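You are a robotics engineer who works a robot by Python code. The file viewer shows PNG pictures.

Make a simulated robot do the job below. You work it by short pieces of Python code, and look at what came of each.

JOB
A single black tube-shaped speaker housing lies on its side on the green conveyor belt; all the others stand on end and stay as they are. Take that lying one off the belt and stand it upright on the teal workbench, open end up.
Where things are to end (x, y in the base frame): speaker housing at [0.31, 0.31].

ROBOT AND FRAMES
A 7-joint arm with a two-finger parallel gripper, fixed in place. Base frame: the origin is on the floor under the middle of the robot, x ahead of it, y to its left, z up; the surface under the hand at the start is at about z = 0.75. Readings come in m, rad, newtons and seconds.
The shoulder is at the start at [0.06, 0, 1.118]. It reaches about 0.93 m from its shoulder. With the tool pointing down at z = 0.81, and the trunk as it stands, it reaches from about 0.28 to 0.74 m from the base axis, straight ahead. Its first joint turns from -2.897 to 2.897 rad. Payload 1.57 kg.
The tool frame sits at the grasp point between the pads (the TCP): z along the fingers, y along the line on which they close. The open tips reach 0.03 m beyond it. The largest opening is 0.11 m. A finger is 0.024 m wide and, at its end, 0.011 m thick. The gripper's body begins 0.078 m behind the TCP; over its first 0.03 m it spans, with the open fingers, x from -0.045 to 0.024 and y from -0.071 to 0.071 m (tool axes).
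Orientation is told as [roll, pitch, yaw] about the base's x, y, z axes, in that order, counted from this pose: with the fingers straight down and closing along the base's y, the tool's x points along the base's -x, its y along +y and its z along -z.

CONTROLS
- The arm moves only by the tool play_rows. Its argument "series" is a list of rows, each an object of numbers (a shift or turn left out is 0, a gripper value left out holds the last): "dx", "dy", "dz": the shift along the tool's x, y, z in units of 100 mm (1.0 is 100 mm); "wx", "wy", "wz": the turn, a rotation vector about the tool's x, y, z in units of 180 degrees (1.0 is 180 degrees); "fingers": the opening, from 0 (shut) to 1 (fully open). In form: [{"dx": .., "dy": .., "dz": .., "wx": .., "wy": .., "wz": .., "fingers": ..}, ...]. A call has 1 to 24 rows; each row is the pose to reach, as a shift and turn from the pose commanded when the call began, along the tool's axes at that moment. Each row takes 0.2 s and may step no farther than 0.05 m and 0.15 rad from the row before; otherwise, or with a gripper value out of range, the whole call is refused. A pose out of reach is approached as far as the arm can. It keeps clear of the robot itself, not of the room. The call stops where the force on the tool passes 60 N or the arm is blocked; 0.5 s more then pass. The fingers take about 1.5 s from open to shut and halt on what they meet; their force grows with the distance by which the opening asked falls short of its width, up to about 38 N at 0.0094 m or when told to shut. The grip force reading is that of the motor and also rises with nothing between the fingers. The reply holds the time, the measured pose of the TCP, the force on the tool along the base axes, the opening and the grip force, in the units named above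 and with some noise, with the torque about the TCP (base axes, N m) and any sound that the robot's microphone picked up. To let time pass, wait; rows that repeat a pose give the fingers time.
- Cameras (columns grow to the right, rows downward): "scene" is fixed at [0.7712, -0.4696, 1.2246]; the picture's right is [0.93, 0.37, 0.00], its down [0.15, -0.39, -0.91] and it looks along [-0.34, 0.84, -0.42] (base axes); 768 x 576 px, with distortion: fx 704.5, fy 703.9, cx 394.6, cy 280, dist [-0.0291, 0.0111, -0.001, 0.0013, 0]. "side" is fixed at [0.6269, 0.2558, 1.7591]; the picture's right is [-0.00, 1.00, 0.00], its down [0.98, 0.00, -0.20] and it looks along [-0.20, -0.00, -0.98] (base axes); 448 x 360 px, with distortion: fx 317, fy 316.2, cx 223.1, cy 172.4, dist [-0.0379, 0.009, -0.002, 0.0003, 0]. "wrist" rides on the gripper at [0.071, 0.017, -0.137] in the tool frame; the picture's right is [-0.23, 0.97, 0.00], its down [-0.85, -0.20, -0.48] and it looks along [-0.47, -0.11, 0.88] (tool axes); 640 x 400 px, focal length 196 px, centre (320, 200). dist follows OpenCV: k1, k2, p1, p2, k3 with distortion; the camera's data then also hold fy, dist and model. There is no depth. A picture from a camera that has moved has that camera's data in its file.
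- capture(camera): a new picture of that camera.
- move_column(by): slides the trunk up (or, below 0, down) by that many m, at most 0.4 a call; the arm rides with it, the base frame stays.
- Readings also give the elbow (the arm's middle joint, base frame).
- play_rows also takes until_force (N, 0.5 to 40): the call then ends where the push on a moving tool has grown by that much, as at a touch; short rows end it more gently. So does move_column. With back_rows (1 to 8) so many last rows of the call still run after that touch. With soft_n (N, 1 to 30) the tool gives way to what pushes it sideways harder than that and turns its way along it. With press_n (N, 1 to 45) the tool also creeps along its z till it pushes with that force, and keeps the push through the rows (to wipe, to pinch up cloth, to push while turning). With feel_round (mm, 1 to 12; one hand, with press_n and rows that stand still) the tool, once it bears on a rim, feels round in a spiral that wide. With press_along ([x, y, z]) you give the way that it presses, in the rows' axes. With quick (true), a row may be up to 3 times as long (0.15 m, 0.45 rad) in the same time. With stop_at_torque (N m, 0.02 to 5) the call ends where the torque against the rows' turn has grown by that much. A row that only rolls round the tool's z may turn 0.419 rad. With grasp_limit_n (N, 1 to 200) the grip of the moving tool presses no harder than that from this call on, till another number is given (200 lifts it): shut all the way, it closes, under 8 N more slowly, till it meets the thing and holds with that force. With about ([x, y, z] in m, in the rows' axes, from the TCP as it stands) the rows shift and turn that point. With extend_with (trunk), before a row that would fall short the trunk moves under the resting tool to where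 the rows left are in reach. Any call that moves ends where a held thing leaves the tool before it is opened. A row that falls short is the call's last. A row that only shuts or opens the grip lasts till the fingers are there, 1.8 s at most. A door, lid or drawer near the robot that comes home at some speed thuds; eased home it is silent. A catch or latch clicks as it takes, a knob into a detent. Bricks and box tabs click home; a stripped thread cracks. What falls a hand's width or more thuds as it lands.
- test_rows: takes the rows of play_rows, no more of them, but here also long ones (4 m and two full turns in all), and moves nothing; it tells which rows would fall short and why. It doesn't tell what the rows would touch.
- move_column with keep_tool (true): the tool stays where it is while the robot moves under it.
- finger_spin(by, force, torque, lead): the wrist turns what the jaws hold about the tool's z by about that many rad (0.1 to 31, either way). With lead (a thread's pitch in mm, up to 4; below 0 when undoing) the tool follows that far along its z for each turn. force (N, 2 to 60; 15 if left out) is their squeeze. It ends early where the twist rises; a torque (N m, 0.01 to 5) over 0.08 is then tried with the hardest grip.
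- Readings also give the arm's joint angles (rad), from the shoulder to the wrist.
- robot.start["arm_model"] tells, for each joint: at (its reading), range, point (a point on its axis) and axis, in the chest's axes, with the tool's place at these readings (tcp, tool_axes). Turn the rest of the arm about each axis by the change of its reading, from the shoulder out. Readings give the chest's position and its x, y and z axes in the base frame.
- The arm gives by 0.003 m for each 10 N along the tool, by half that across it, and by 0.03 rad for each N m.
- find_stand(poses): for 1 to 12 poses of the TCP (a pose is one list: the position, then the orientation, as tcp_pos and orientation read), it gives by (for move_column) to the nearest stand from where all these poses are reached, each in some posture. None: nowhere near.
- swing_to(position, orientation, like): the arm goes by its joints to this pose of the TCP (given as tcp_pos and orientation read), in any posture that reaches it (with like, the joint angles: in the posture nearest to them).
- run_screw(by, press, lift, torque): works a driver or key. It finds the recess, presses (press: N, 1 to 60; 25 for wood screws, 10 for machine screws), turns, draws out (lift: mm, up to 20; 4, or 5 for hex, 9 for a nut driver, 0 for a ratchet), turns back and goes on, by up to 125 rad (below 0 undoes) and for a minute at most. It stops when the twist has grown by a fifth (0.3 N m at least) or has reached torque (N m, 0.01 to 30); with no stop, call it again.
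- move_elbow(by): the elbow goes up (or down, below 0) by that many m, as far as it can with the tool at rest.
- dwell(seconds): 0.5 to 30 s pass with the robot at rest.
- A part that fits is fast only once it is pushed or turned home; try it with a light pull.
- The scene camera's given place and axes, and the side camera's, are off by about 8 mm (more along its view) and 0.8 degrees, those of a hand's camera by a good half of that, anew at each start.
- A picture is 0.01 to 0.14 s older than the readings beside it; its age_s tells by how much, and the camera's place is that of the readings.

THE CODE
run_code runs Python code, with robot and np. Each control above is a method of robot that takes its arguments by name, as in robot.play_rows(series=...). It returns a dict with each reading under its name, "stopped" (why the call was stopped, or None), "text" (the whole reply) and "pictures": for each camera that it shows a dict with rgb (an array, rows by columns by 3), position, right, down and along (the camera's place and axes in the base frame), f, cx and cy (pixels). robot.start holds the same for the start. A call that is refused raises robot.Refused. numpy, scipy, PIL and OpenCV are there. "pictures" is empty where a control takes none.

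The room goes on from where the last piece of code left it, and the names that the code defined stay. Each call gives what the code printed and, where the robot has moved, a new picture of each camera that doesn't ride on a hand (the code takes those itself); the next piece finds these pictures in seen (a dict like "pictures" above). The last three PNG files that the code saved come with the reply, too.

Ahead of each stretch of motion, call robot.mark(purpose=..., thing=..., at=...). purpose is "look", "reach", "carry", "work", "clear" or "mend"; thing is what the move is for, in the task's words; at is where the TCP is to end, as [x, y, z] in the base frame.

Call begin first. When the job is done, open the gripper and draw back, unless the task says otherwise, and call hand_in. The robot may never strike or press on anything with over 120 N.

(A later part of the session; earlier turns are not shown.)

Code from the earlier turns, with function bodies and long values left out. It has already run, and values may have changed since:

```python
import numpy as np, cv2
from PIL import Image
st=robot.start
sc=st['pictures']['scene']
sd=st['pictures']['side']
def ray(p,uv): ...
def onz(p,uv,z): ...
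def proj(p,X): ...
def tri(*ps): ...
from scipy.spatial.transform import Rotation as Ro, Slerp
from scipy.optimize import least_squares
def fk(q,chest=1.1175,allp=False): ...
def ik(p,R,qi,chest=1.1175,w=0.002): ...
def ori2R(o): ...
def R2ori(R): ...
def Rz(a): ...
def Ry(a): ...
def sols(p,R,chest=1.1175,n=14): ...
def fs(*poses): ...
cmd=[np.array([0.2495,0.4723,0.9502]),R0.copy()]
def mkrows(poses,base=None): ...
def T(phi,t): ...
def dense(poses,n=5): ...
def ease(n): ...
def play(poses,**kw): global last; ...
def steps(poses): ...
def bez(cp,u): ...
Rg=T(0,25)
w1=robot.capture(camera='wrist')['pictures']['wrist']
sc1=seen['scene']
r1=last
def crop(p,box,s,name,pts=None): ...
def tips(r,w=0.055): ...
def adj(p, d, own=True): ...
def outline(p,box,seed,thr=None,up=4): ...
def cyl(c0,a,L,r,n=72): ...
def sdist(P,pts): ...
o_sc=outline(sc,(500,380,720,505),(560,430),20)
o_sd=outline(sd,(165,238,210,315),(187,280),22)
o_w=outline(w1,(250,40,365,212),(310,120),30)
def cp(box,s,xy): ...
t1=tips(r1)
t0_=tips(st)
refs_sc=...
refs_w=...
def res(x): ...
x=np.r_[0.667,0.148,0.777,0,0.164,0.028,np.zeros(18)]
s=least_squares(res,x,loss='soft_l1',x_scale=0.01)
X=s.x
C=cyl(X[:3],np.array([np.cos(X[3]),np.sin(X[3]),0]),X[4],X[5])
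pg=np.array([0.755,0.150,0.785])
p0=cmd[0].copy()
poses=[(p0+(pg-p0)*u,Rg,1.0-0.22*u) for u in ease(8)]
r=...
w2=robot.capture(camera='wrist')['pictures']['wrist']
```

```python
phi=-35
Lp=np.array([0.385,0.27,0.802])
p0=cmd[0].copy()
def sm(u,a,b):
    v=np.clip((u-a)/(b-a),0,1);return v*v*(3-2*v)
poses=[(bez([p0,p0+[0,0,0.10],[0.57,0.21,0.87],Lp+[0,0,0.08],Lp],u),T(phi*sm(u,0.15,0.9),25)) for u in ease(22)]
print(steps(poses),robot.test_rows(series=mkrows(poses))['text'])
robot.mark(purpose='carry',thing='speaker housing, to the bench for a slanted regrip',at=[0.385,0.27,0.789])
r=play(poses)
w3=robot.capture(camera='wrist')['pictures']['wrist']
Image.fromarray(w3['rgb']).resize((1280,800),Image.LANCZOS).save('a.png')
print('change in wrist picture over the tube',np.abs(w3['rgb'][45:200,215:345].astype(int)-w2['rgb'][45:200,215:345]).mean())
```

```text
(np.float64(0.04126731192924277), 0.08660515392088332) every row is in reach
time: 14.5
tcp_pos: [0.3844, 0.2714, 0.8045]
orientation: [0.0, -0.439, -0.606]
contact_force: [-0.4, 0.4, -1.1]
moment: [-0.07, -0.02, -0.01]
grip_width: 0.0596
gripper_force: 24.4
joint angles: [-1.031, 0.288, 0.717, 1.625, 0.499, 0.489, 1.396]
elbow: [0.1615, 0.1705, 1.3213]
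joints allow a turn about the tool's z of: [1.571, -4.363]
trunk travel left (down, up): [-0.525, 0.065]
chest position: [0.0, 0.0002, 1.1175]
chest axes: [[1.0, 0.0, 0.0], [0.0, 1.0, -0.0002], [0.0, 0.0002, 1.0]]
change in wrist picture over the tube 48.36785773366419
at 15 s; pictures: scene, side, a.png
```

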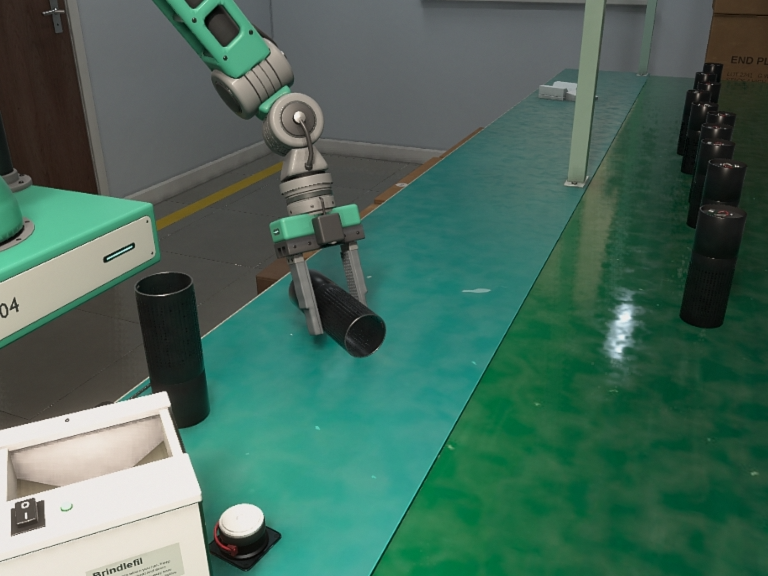

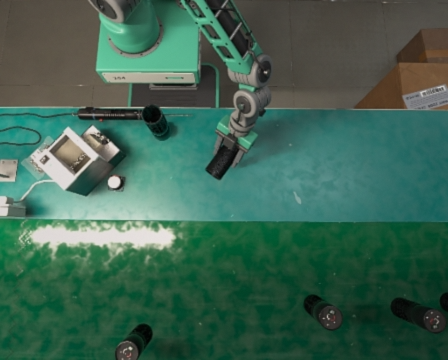

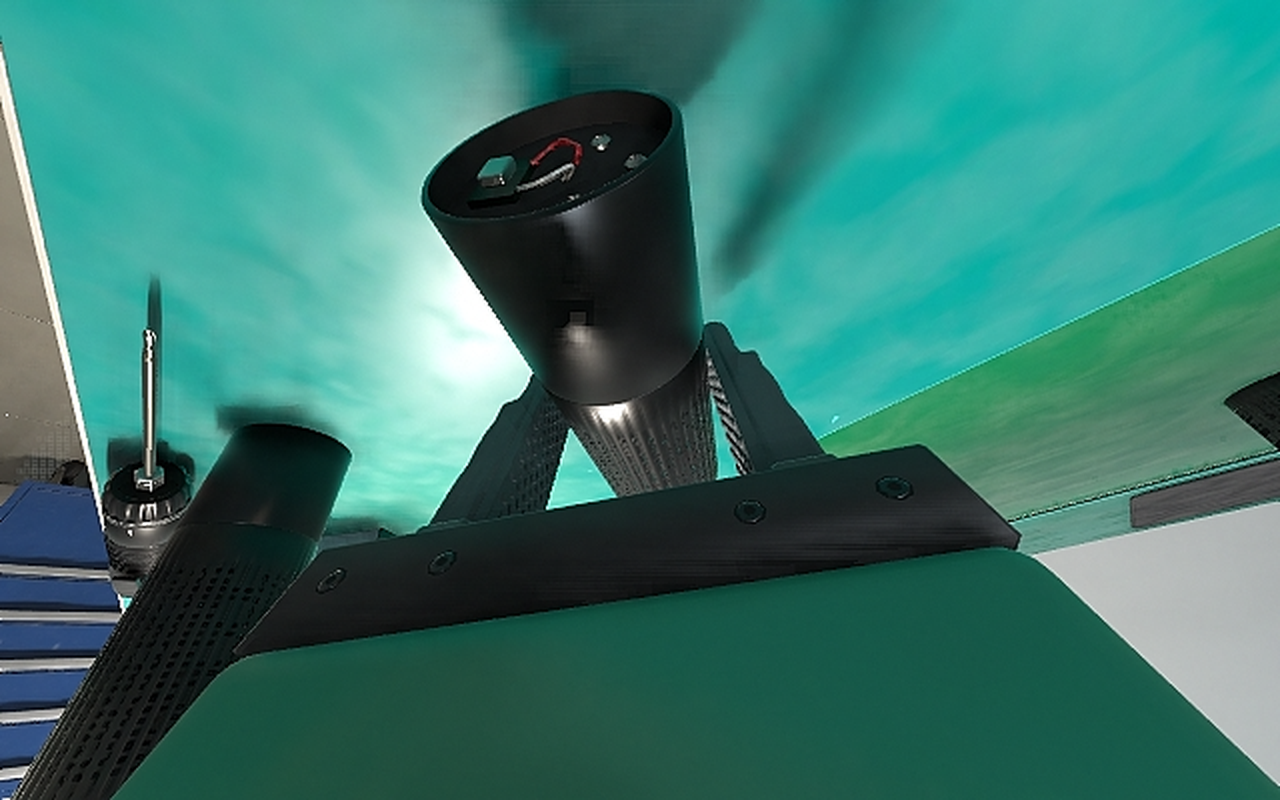

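```python
p0=cmd[0].copy();Rl=cmd[1].copy()
poses=[(p0+[0,0,-0.003*k],Rl) for k in range(1,9)]
r=play(poses,until_force=3)
```

```text
time: 16.4
tcp_pos: [0.3853, 0.2709, 0.7885]
orientation: [0.0, -0.439, -0.606]
contact_force: [-0.6, -0.3, -0.6]
moment: [-0.03, -0.02, 0.0]
grip_width: 0.0596
gripper_force: 24.0
joint angles: [-1.03, 0.328, 0.73, 1.6, 0.492, 0.464, 1.408]
elbow: [0.1658, 0.1739, 1.3101]
joints allow a turn about the tool's z of: [1.571, -4.363]
trunk travel left (down, up): [-0.525, 0.065]
chest position: [0.0001, 0.0002, 1.1174]
chest axes: [[1.0, 0.0, -0.0001], [0.0, 1.0, -0.0002], [0.0001, 0.0002, 1.0]]
stopped in row 7: the force on the tool changed by as much as was asked; the commanded pose now lies on the row's line, as far along as the tool got
at 16 s; pictures: scene, side
```

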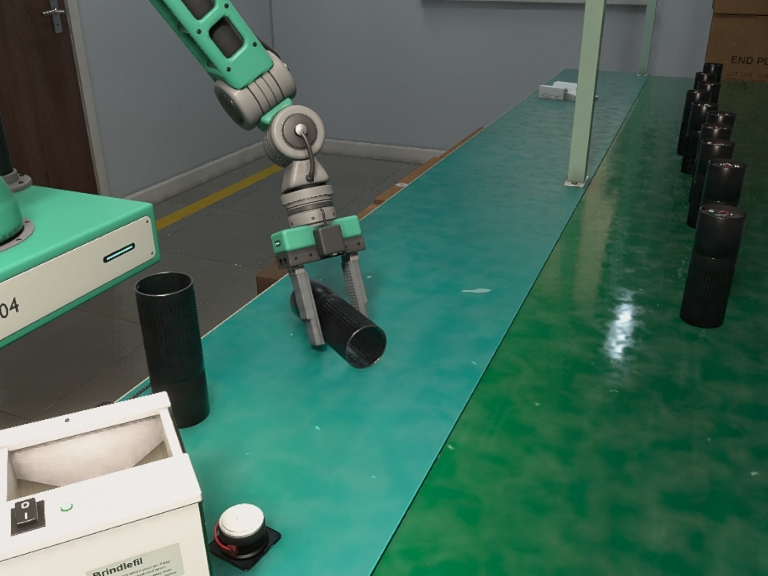

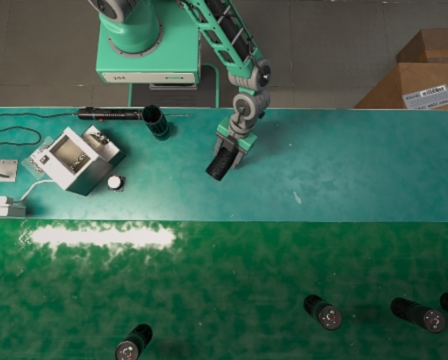

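```python
cmd[0]=np.array([0.385,0.27,0.788]);cmd[1]=Rl.copy()
a=Rz(phi)@[1,0,0];t2=-42
p0=cmd[0].copy();p2=p0+0.016*a+[0,0,-0.001]
poses=[(p0,Rl,0.73)]+[(p0+(p2-p0)*u+[0,0,0.003*np.sin(np.pi*u)],T(phi,25+(t2-25)*u),0.73) for u in ease(14)]
print(steps(poses),robot.test_rows(series=mkrows(poses))['text'])
robot.mark(purpose='reach',thing='speaker housing, slanted regrip',at=[float(v) for v in p2])
r=play(poses)
w4=robot.capture(camera='wrist')['pictures']['wrist']
Image.fromarray(w4['rgb']).resize((1280,800),Image.LANCZOS).save('a.png')
```

```text
(np.float64(0.001804064481572222), 0.13010471889704314) every row is in reach
time: 20.5
tcp_pos: [0.3992, 0.2619, 0.7886]
orientation: [0.005, 0.73, -0.607]
contact_force: [0.6, 0.1, -0.8]
moment: [-0.01, -0.02, -0.01]
grip_width: 0.0804
gripper_force: 0.1
joint angles: [-0.216, 0.813, 0.51, 1.222, -0.935, 0.911, 1.499]
elbow: [0.328, 0.0577, 1.2279]
joints allow a turn about the tool's z of: [1.571, -5.061]
trunk travel left (down, up): [-0.525, 0.065]
chest position: [0.0001, 0.0002, 1.1175]
chest axes: [[1.0, 0.0, -0.0001], [0.0, 1.0, -0.0001], [0.0001, 0.0001, 1.0]]
at 21 s; pictures: scene, side, a.png
```

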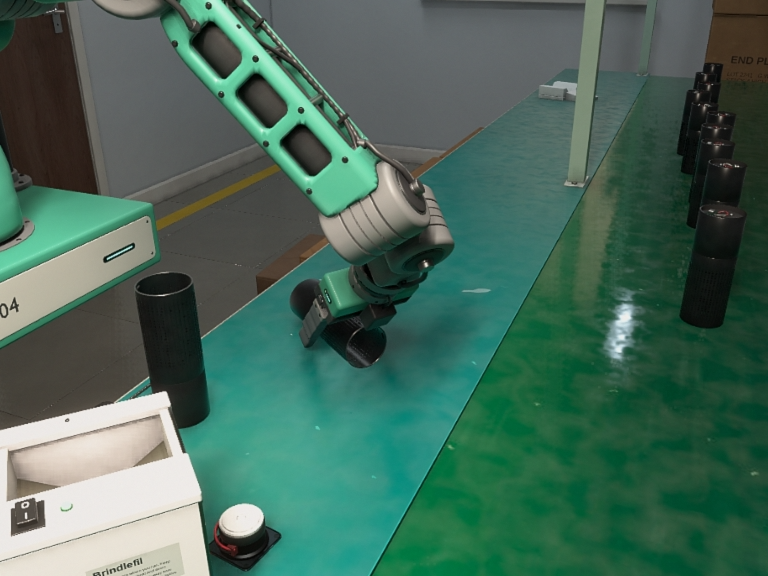

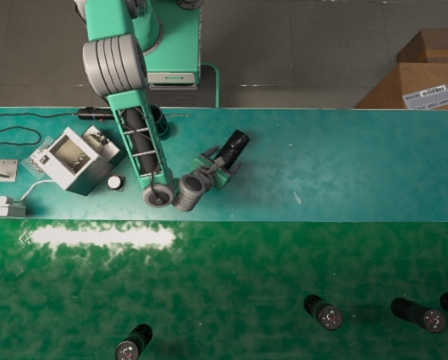

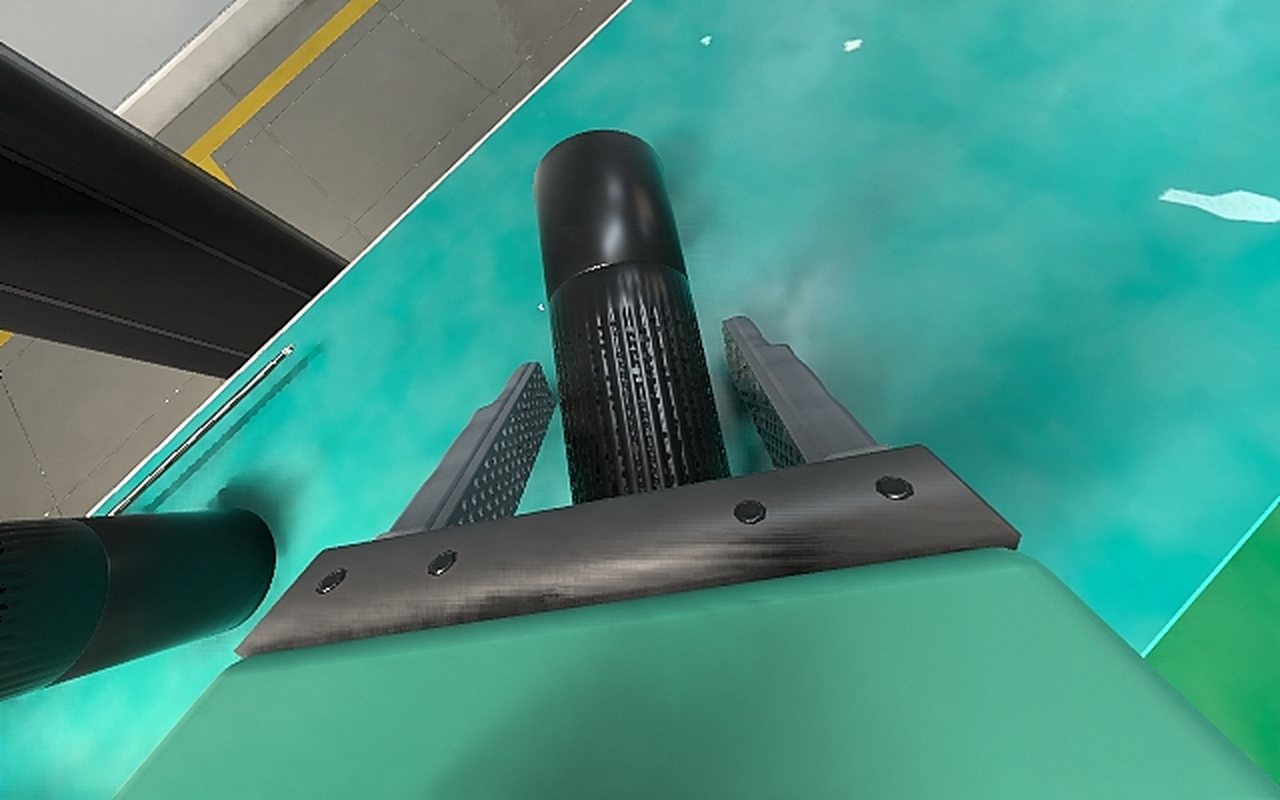

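```python
h=0.101;off=0.0086;tf=90+t2
p0=cmd[0].copy()
F=np.array([0.31,0.31,0.75+h])-off*a
def carry(u):
    th=np.radians(90*sm(u,0.04,0.94))
    c=0.028*sm(u,0,0.18)-0.016*sm(u,0.75,1)
    p=p0+(F-p0)*sm(u,0.03,0.95)
    p[2]=0.75+h*np.sin(th)+(p0[2]-0.75)*np.cos(th)+c
    return p,T(phi,t2+np.degrees(th))
poses=[carry(u) for u in np.arange(1,23)/22]
Rf=T(phi,tf)
print(steps(poses),robot.test_rows(series=mkrows(poses+[(F,Rf),(F-0.10*Rf[:,2]+[0,0,0.02],Rf)]))['text'])
r=play([(p0,cmd[1].copy(),0.0)],grasp_limit_n=28);rg2=r
w5=robot.capture(camera='wrist')['pictures']['wrist']
if 0.055<r['grip_width']<0.063 and steps(poses)[1]<0.15:
    robot.mark(purpose='carry',thing='speaker housing',at=[float(v) for v in F])
    r=play(poses)
w6=robot.capture(camera='wrist')['pictures']['wrist']
Image.fromarray(np.vstack([w5['rgb'],w6['rgb']])).resize((960,1200),Image.LANCZOS).save('a.png')
```

```text
(np.float64(0.01347401811333326), 0.11880335174769405) every row is in reach
time: 22.5
tcp_pos: [0.3988, 0.2621, 0.7888]
orientation: [0.002, 0.734, -0.612]
contact_force: [-0.4, -0.9, -0.1]
mean force: [0.15, -0.16, 0.09]
moment: [-0.06, -0.03, 0.0]
grip_width: 0.0592
gripper_force: 21.3
joint angles: [-0.216, 0.817, 0.506, 1.22, -0.941, 0.915, 1.506]
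elbow: [0.3275, 0.06, 1.2306]
joints allow a turn about the tool's z of: [1.571, -5.061]
trunk travel left (down, up): [-0.525, 0.065]
chest position: [0.0001, 0.0001, 1.1175]
chest axes: [[1.0, 0.0, -0.0001], [0.0, 1.0, -0.0001], [0.0001, 0.0001, 1.0]]
time: 27.2
tcp_pos: [0.3017, 0.3144, 0.8623]
orientation: [-0.001, -0.84, -0.612]
contact_force: [0.0, 1.0, -1.6]
moment: [0.03, 0.0, 0.0]
grip_width: 0.0592
gripper_force: 21.2
joint angles: [-1.504, 0.461, 0.637, 1.522, 1.023, 0.73, 1.477]
elbow: [0.077, 0.2246, 1.2939]
joints allow a turn about the tool's z of: [1.571, -4.538]
trunk travel left (down, up): [-0.525, 0.065]
chest position: [0.0, 0.0002, 1.1175]
chest axes: [[1.0, 0.0, 0.0], [0.0, 1.0, -0.0002], [0.0, 0.0002, 1.0]]
at 27 s; pictures: scene, side, a.png
```

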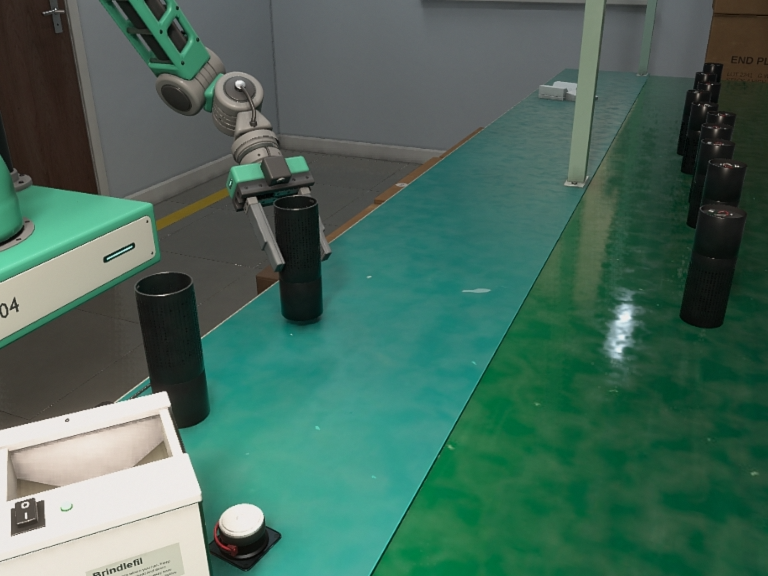

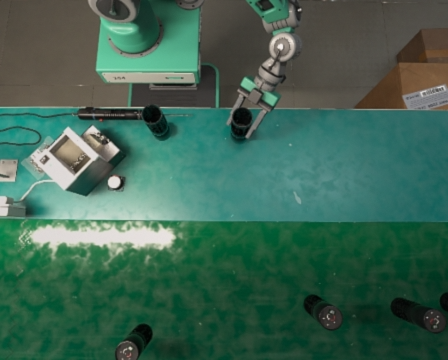

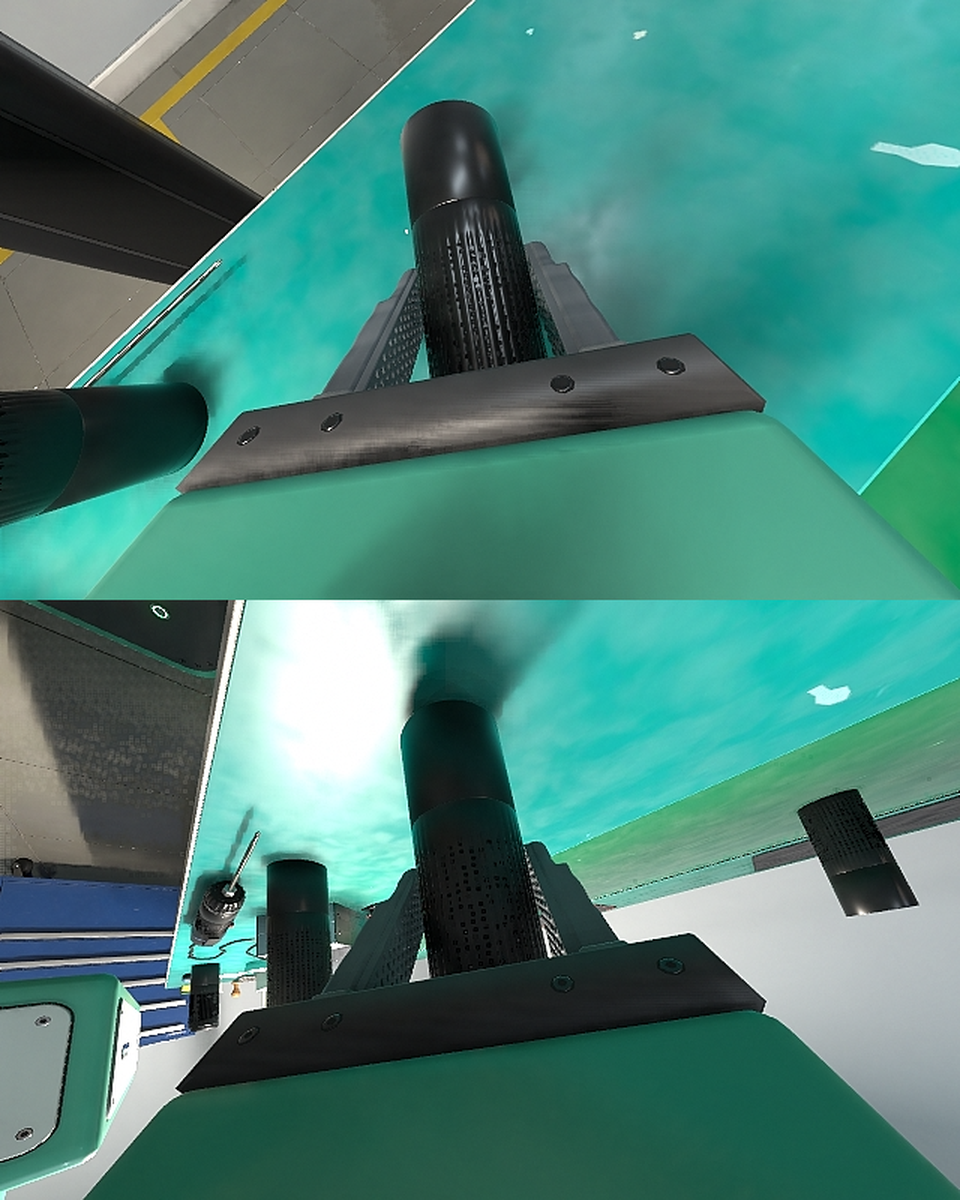

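```python
p0=cmd[0].copy()
poses=[(p0+[0.001*min(k/2,1),0,-0.003*k],Rf) for k in range(1,9)]
r=play(poses,until_force=3)
A=adj(seen['scene'],X[6:12])
s2=robot.capture(camera='scene')['pictures']['scene']
crop(s2,(240,170,360,340),6,'a.png',proj(A,cyl(np.array([0.31,0.31,0.75]),np.array([0,0,1.]),0.165,0.03,36)))
```

```text
time: 28.9
tcp_pos: [0.3027, 0.3157, 0.8528]
orientation: [0.0, -0.836, -0.608]
contact_force: [0.0, -0.4, 0.4]
moment: [0.02, -0.01, -0.02]
grip_width: 0.0592
gripper_force: 21.3
joint angles: [-1.499, 0.487, 0.646, 1.504, 1.009, 0.717, 1.492]
elbow: [0.0725, 0.2296, 1.287]
joints allow a turn about the tool's z of: [1.571, -4.538]
trunk travel left (down, up): [-0.525, 0.065]
chest position: [0.0, 0.0001, 1.1175]
chest axes: [[1.0, -0.0001, 0.0], [0.0001, 1.0, -0.0001], [0.0, 0.0001, 1.0]]
stopped in row 6: the force on the tool changed by as much as was asked; the commanded pose now lies on the row's line, as far along as the tool got
at 29 s; pictures: scene, side, a.png
```

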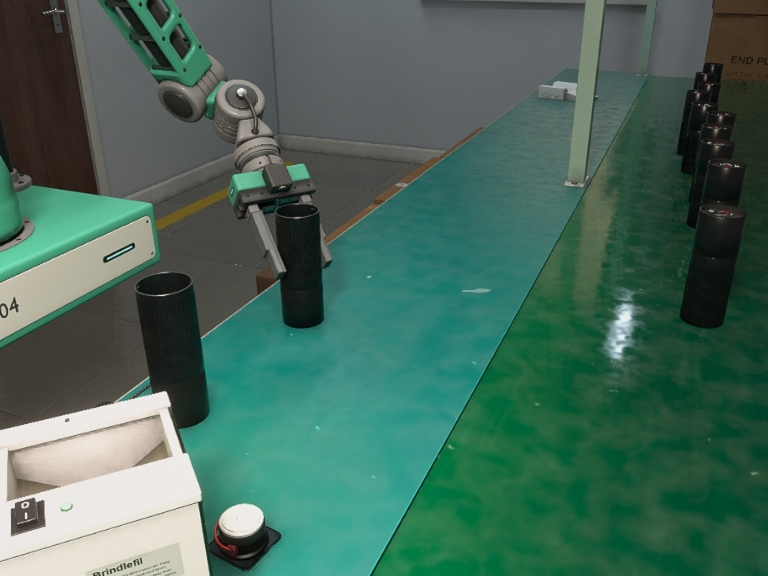

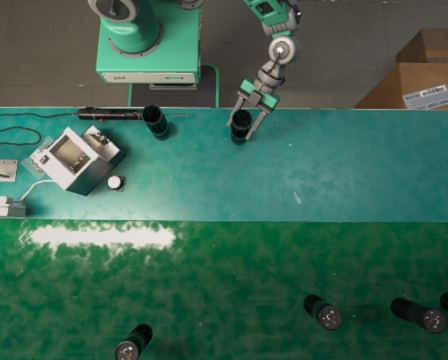

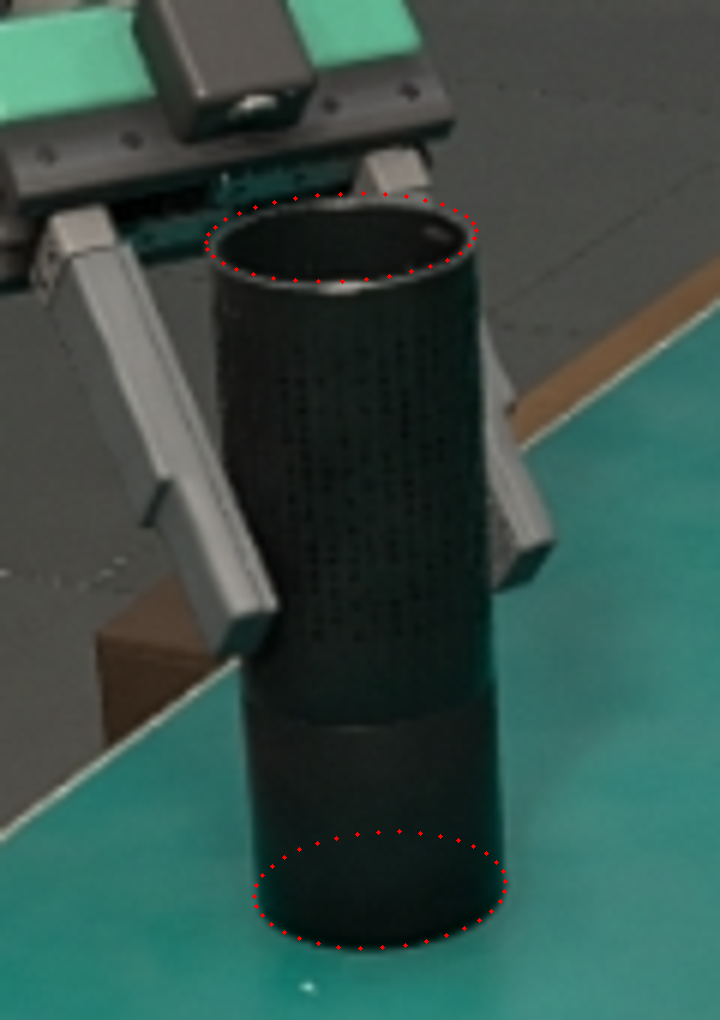

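```python
cmd[0]=np.array([F[0]+0.001,F[1],0.8528]);cmd[1]=Rf.copy()
p0=cmd[0].copy();pe=p0-0.10*Rf[:,2]+[0,0,0.05]
poses=[(p0,Rf,0.85)]+[(bez([p0,p0-0.07*Rf[:,2],pe],u),T(phi,tf-10*sm(u,0.4,1)),1.0) for u in ease(9)]
tr=robot.test_rows(series=mkrows(poses))['text'];print(steps(poses),tr)
if 'every row' in tr:
    robot.mark(purpose='clear',thing='speaker housing',at=[float(v) for v in pe])
    r=play(poses)
s3=robot.capture(camera='scene')['pictures']['scene'];d3=robot.capture(camera='side')['pictures']['side'];w7=robot.capture(camera='wrist')['pictures']['wrist']
C=cyl(np.array([0.31,0.31,0.75]),np.array([0,0,1.]),0.164,0.03,24)
crop(s3,(240,170,360,340),6,'a.png',proj(adj(s3,X[6:12]),C))
crop(d3,(210,90,280,160),12,'b.png',proj(adj(d3,X[12:18]),C))
crop(w7,(0,0,640,400),2,'c.png',proj(adj(w7,X[18:24]),C))
```

```text
(np.float64(0.024055949081157914), 0.06865422279763606) every row is in reach
time: 32.0
tcp_pos: [0.2437, 0.3579, 0.9703]
orientation: [0.002, -0.662, -0.618]
contact_force: [-0.3, -0.4, -0.3]
moment: [-0.03, 0.06, -0.01]
grip_width: 0.1099
gripper_force: 0.0
joint angles: [-1.587, 0.258, 0.503, 1.552, 1.079, 0.97, 1.323]
elbow: [0.0564, 0.1756, 1.3574]
joints allow a turn about the tool's z of: [2.094, -4.363]
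trunk travel left (down, up): [-0.525, 0.065]
chest position: [0.0, 0.0002, 1.1175]
chest axes: [[1.0, 0.0, 0.0], [0.0, 1.0, -0.0002], [0.0, 0.0002, 1.0]]
at 32 s; pictures: scene, side, a.png, b.png, c.png
```

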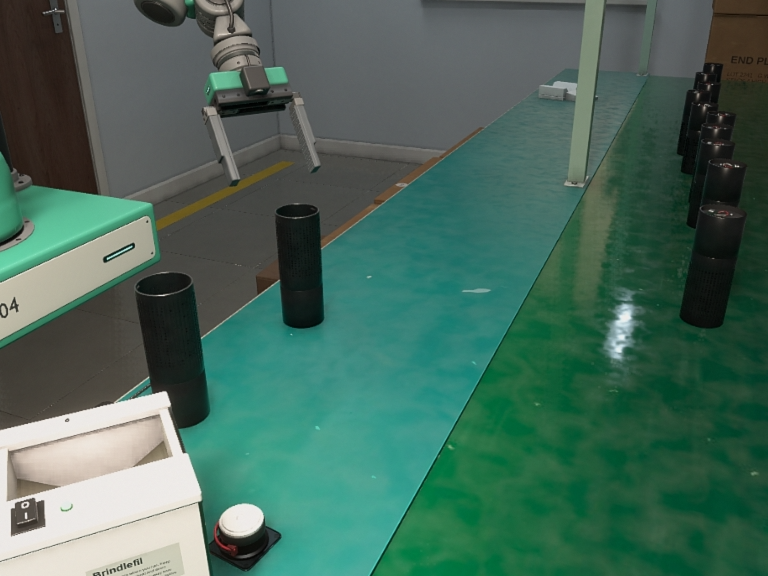

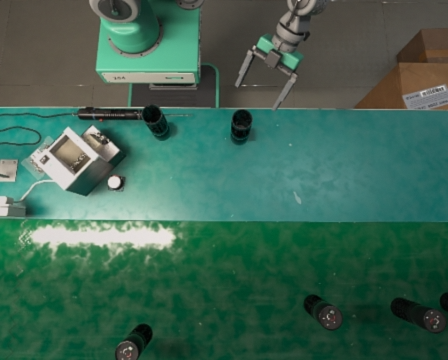

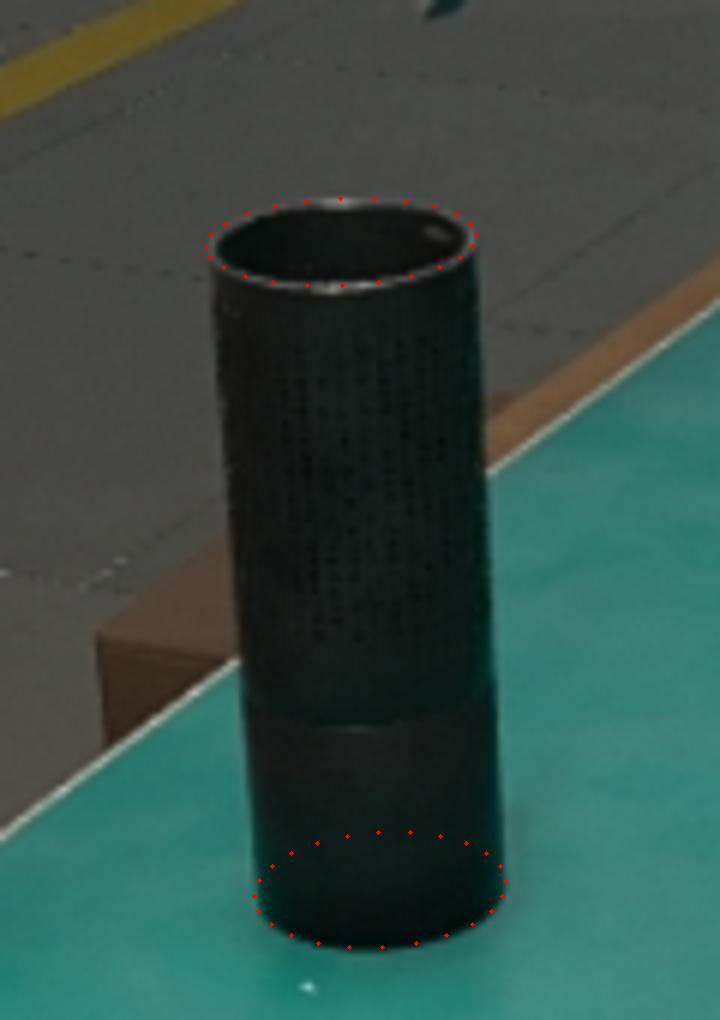

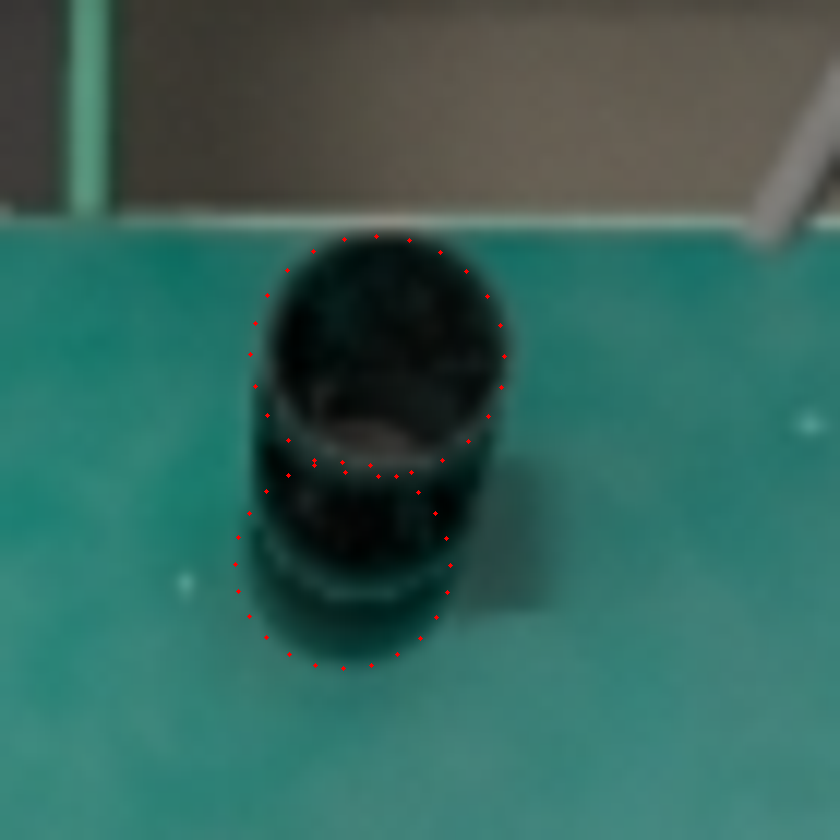

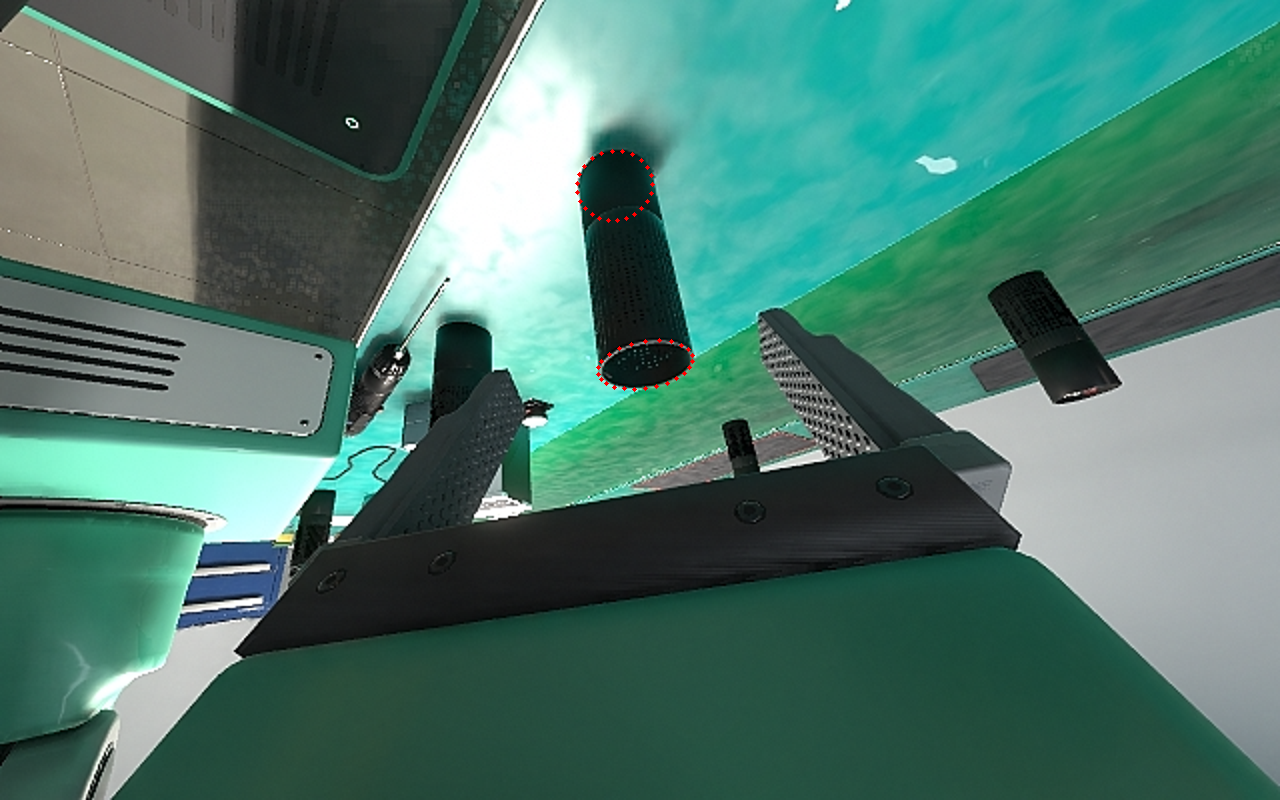

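Request:
hand_in()

```text
Handed in.
```

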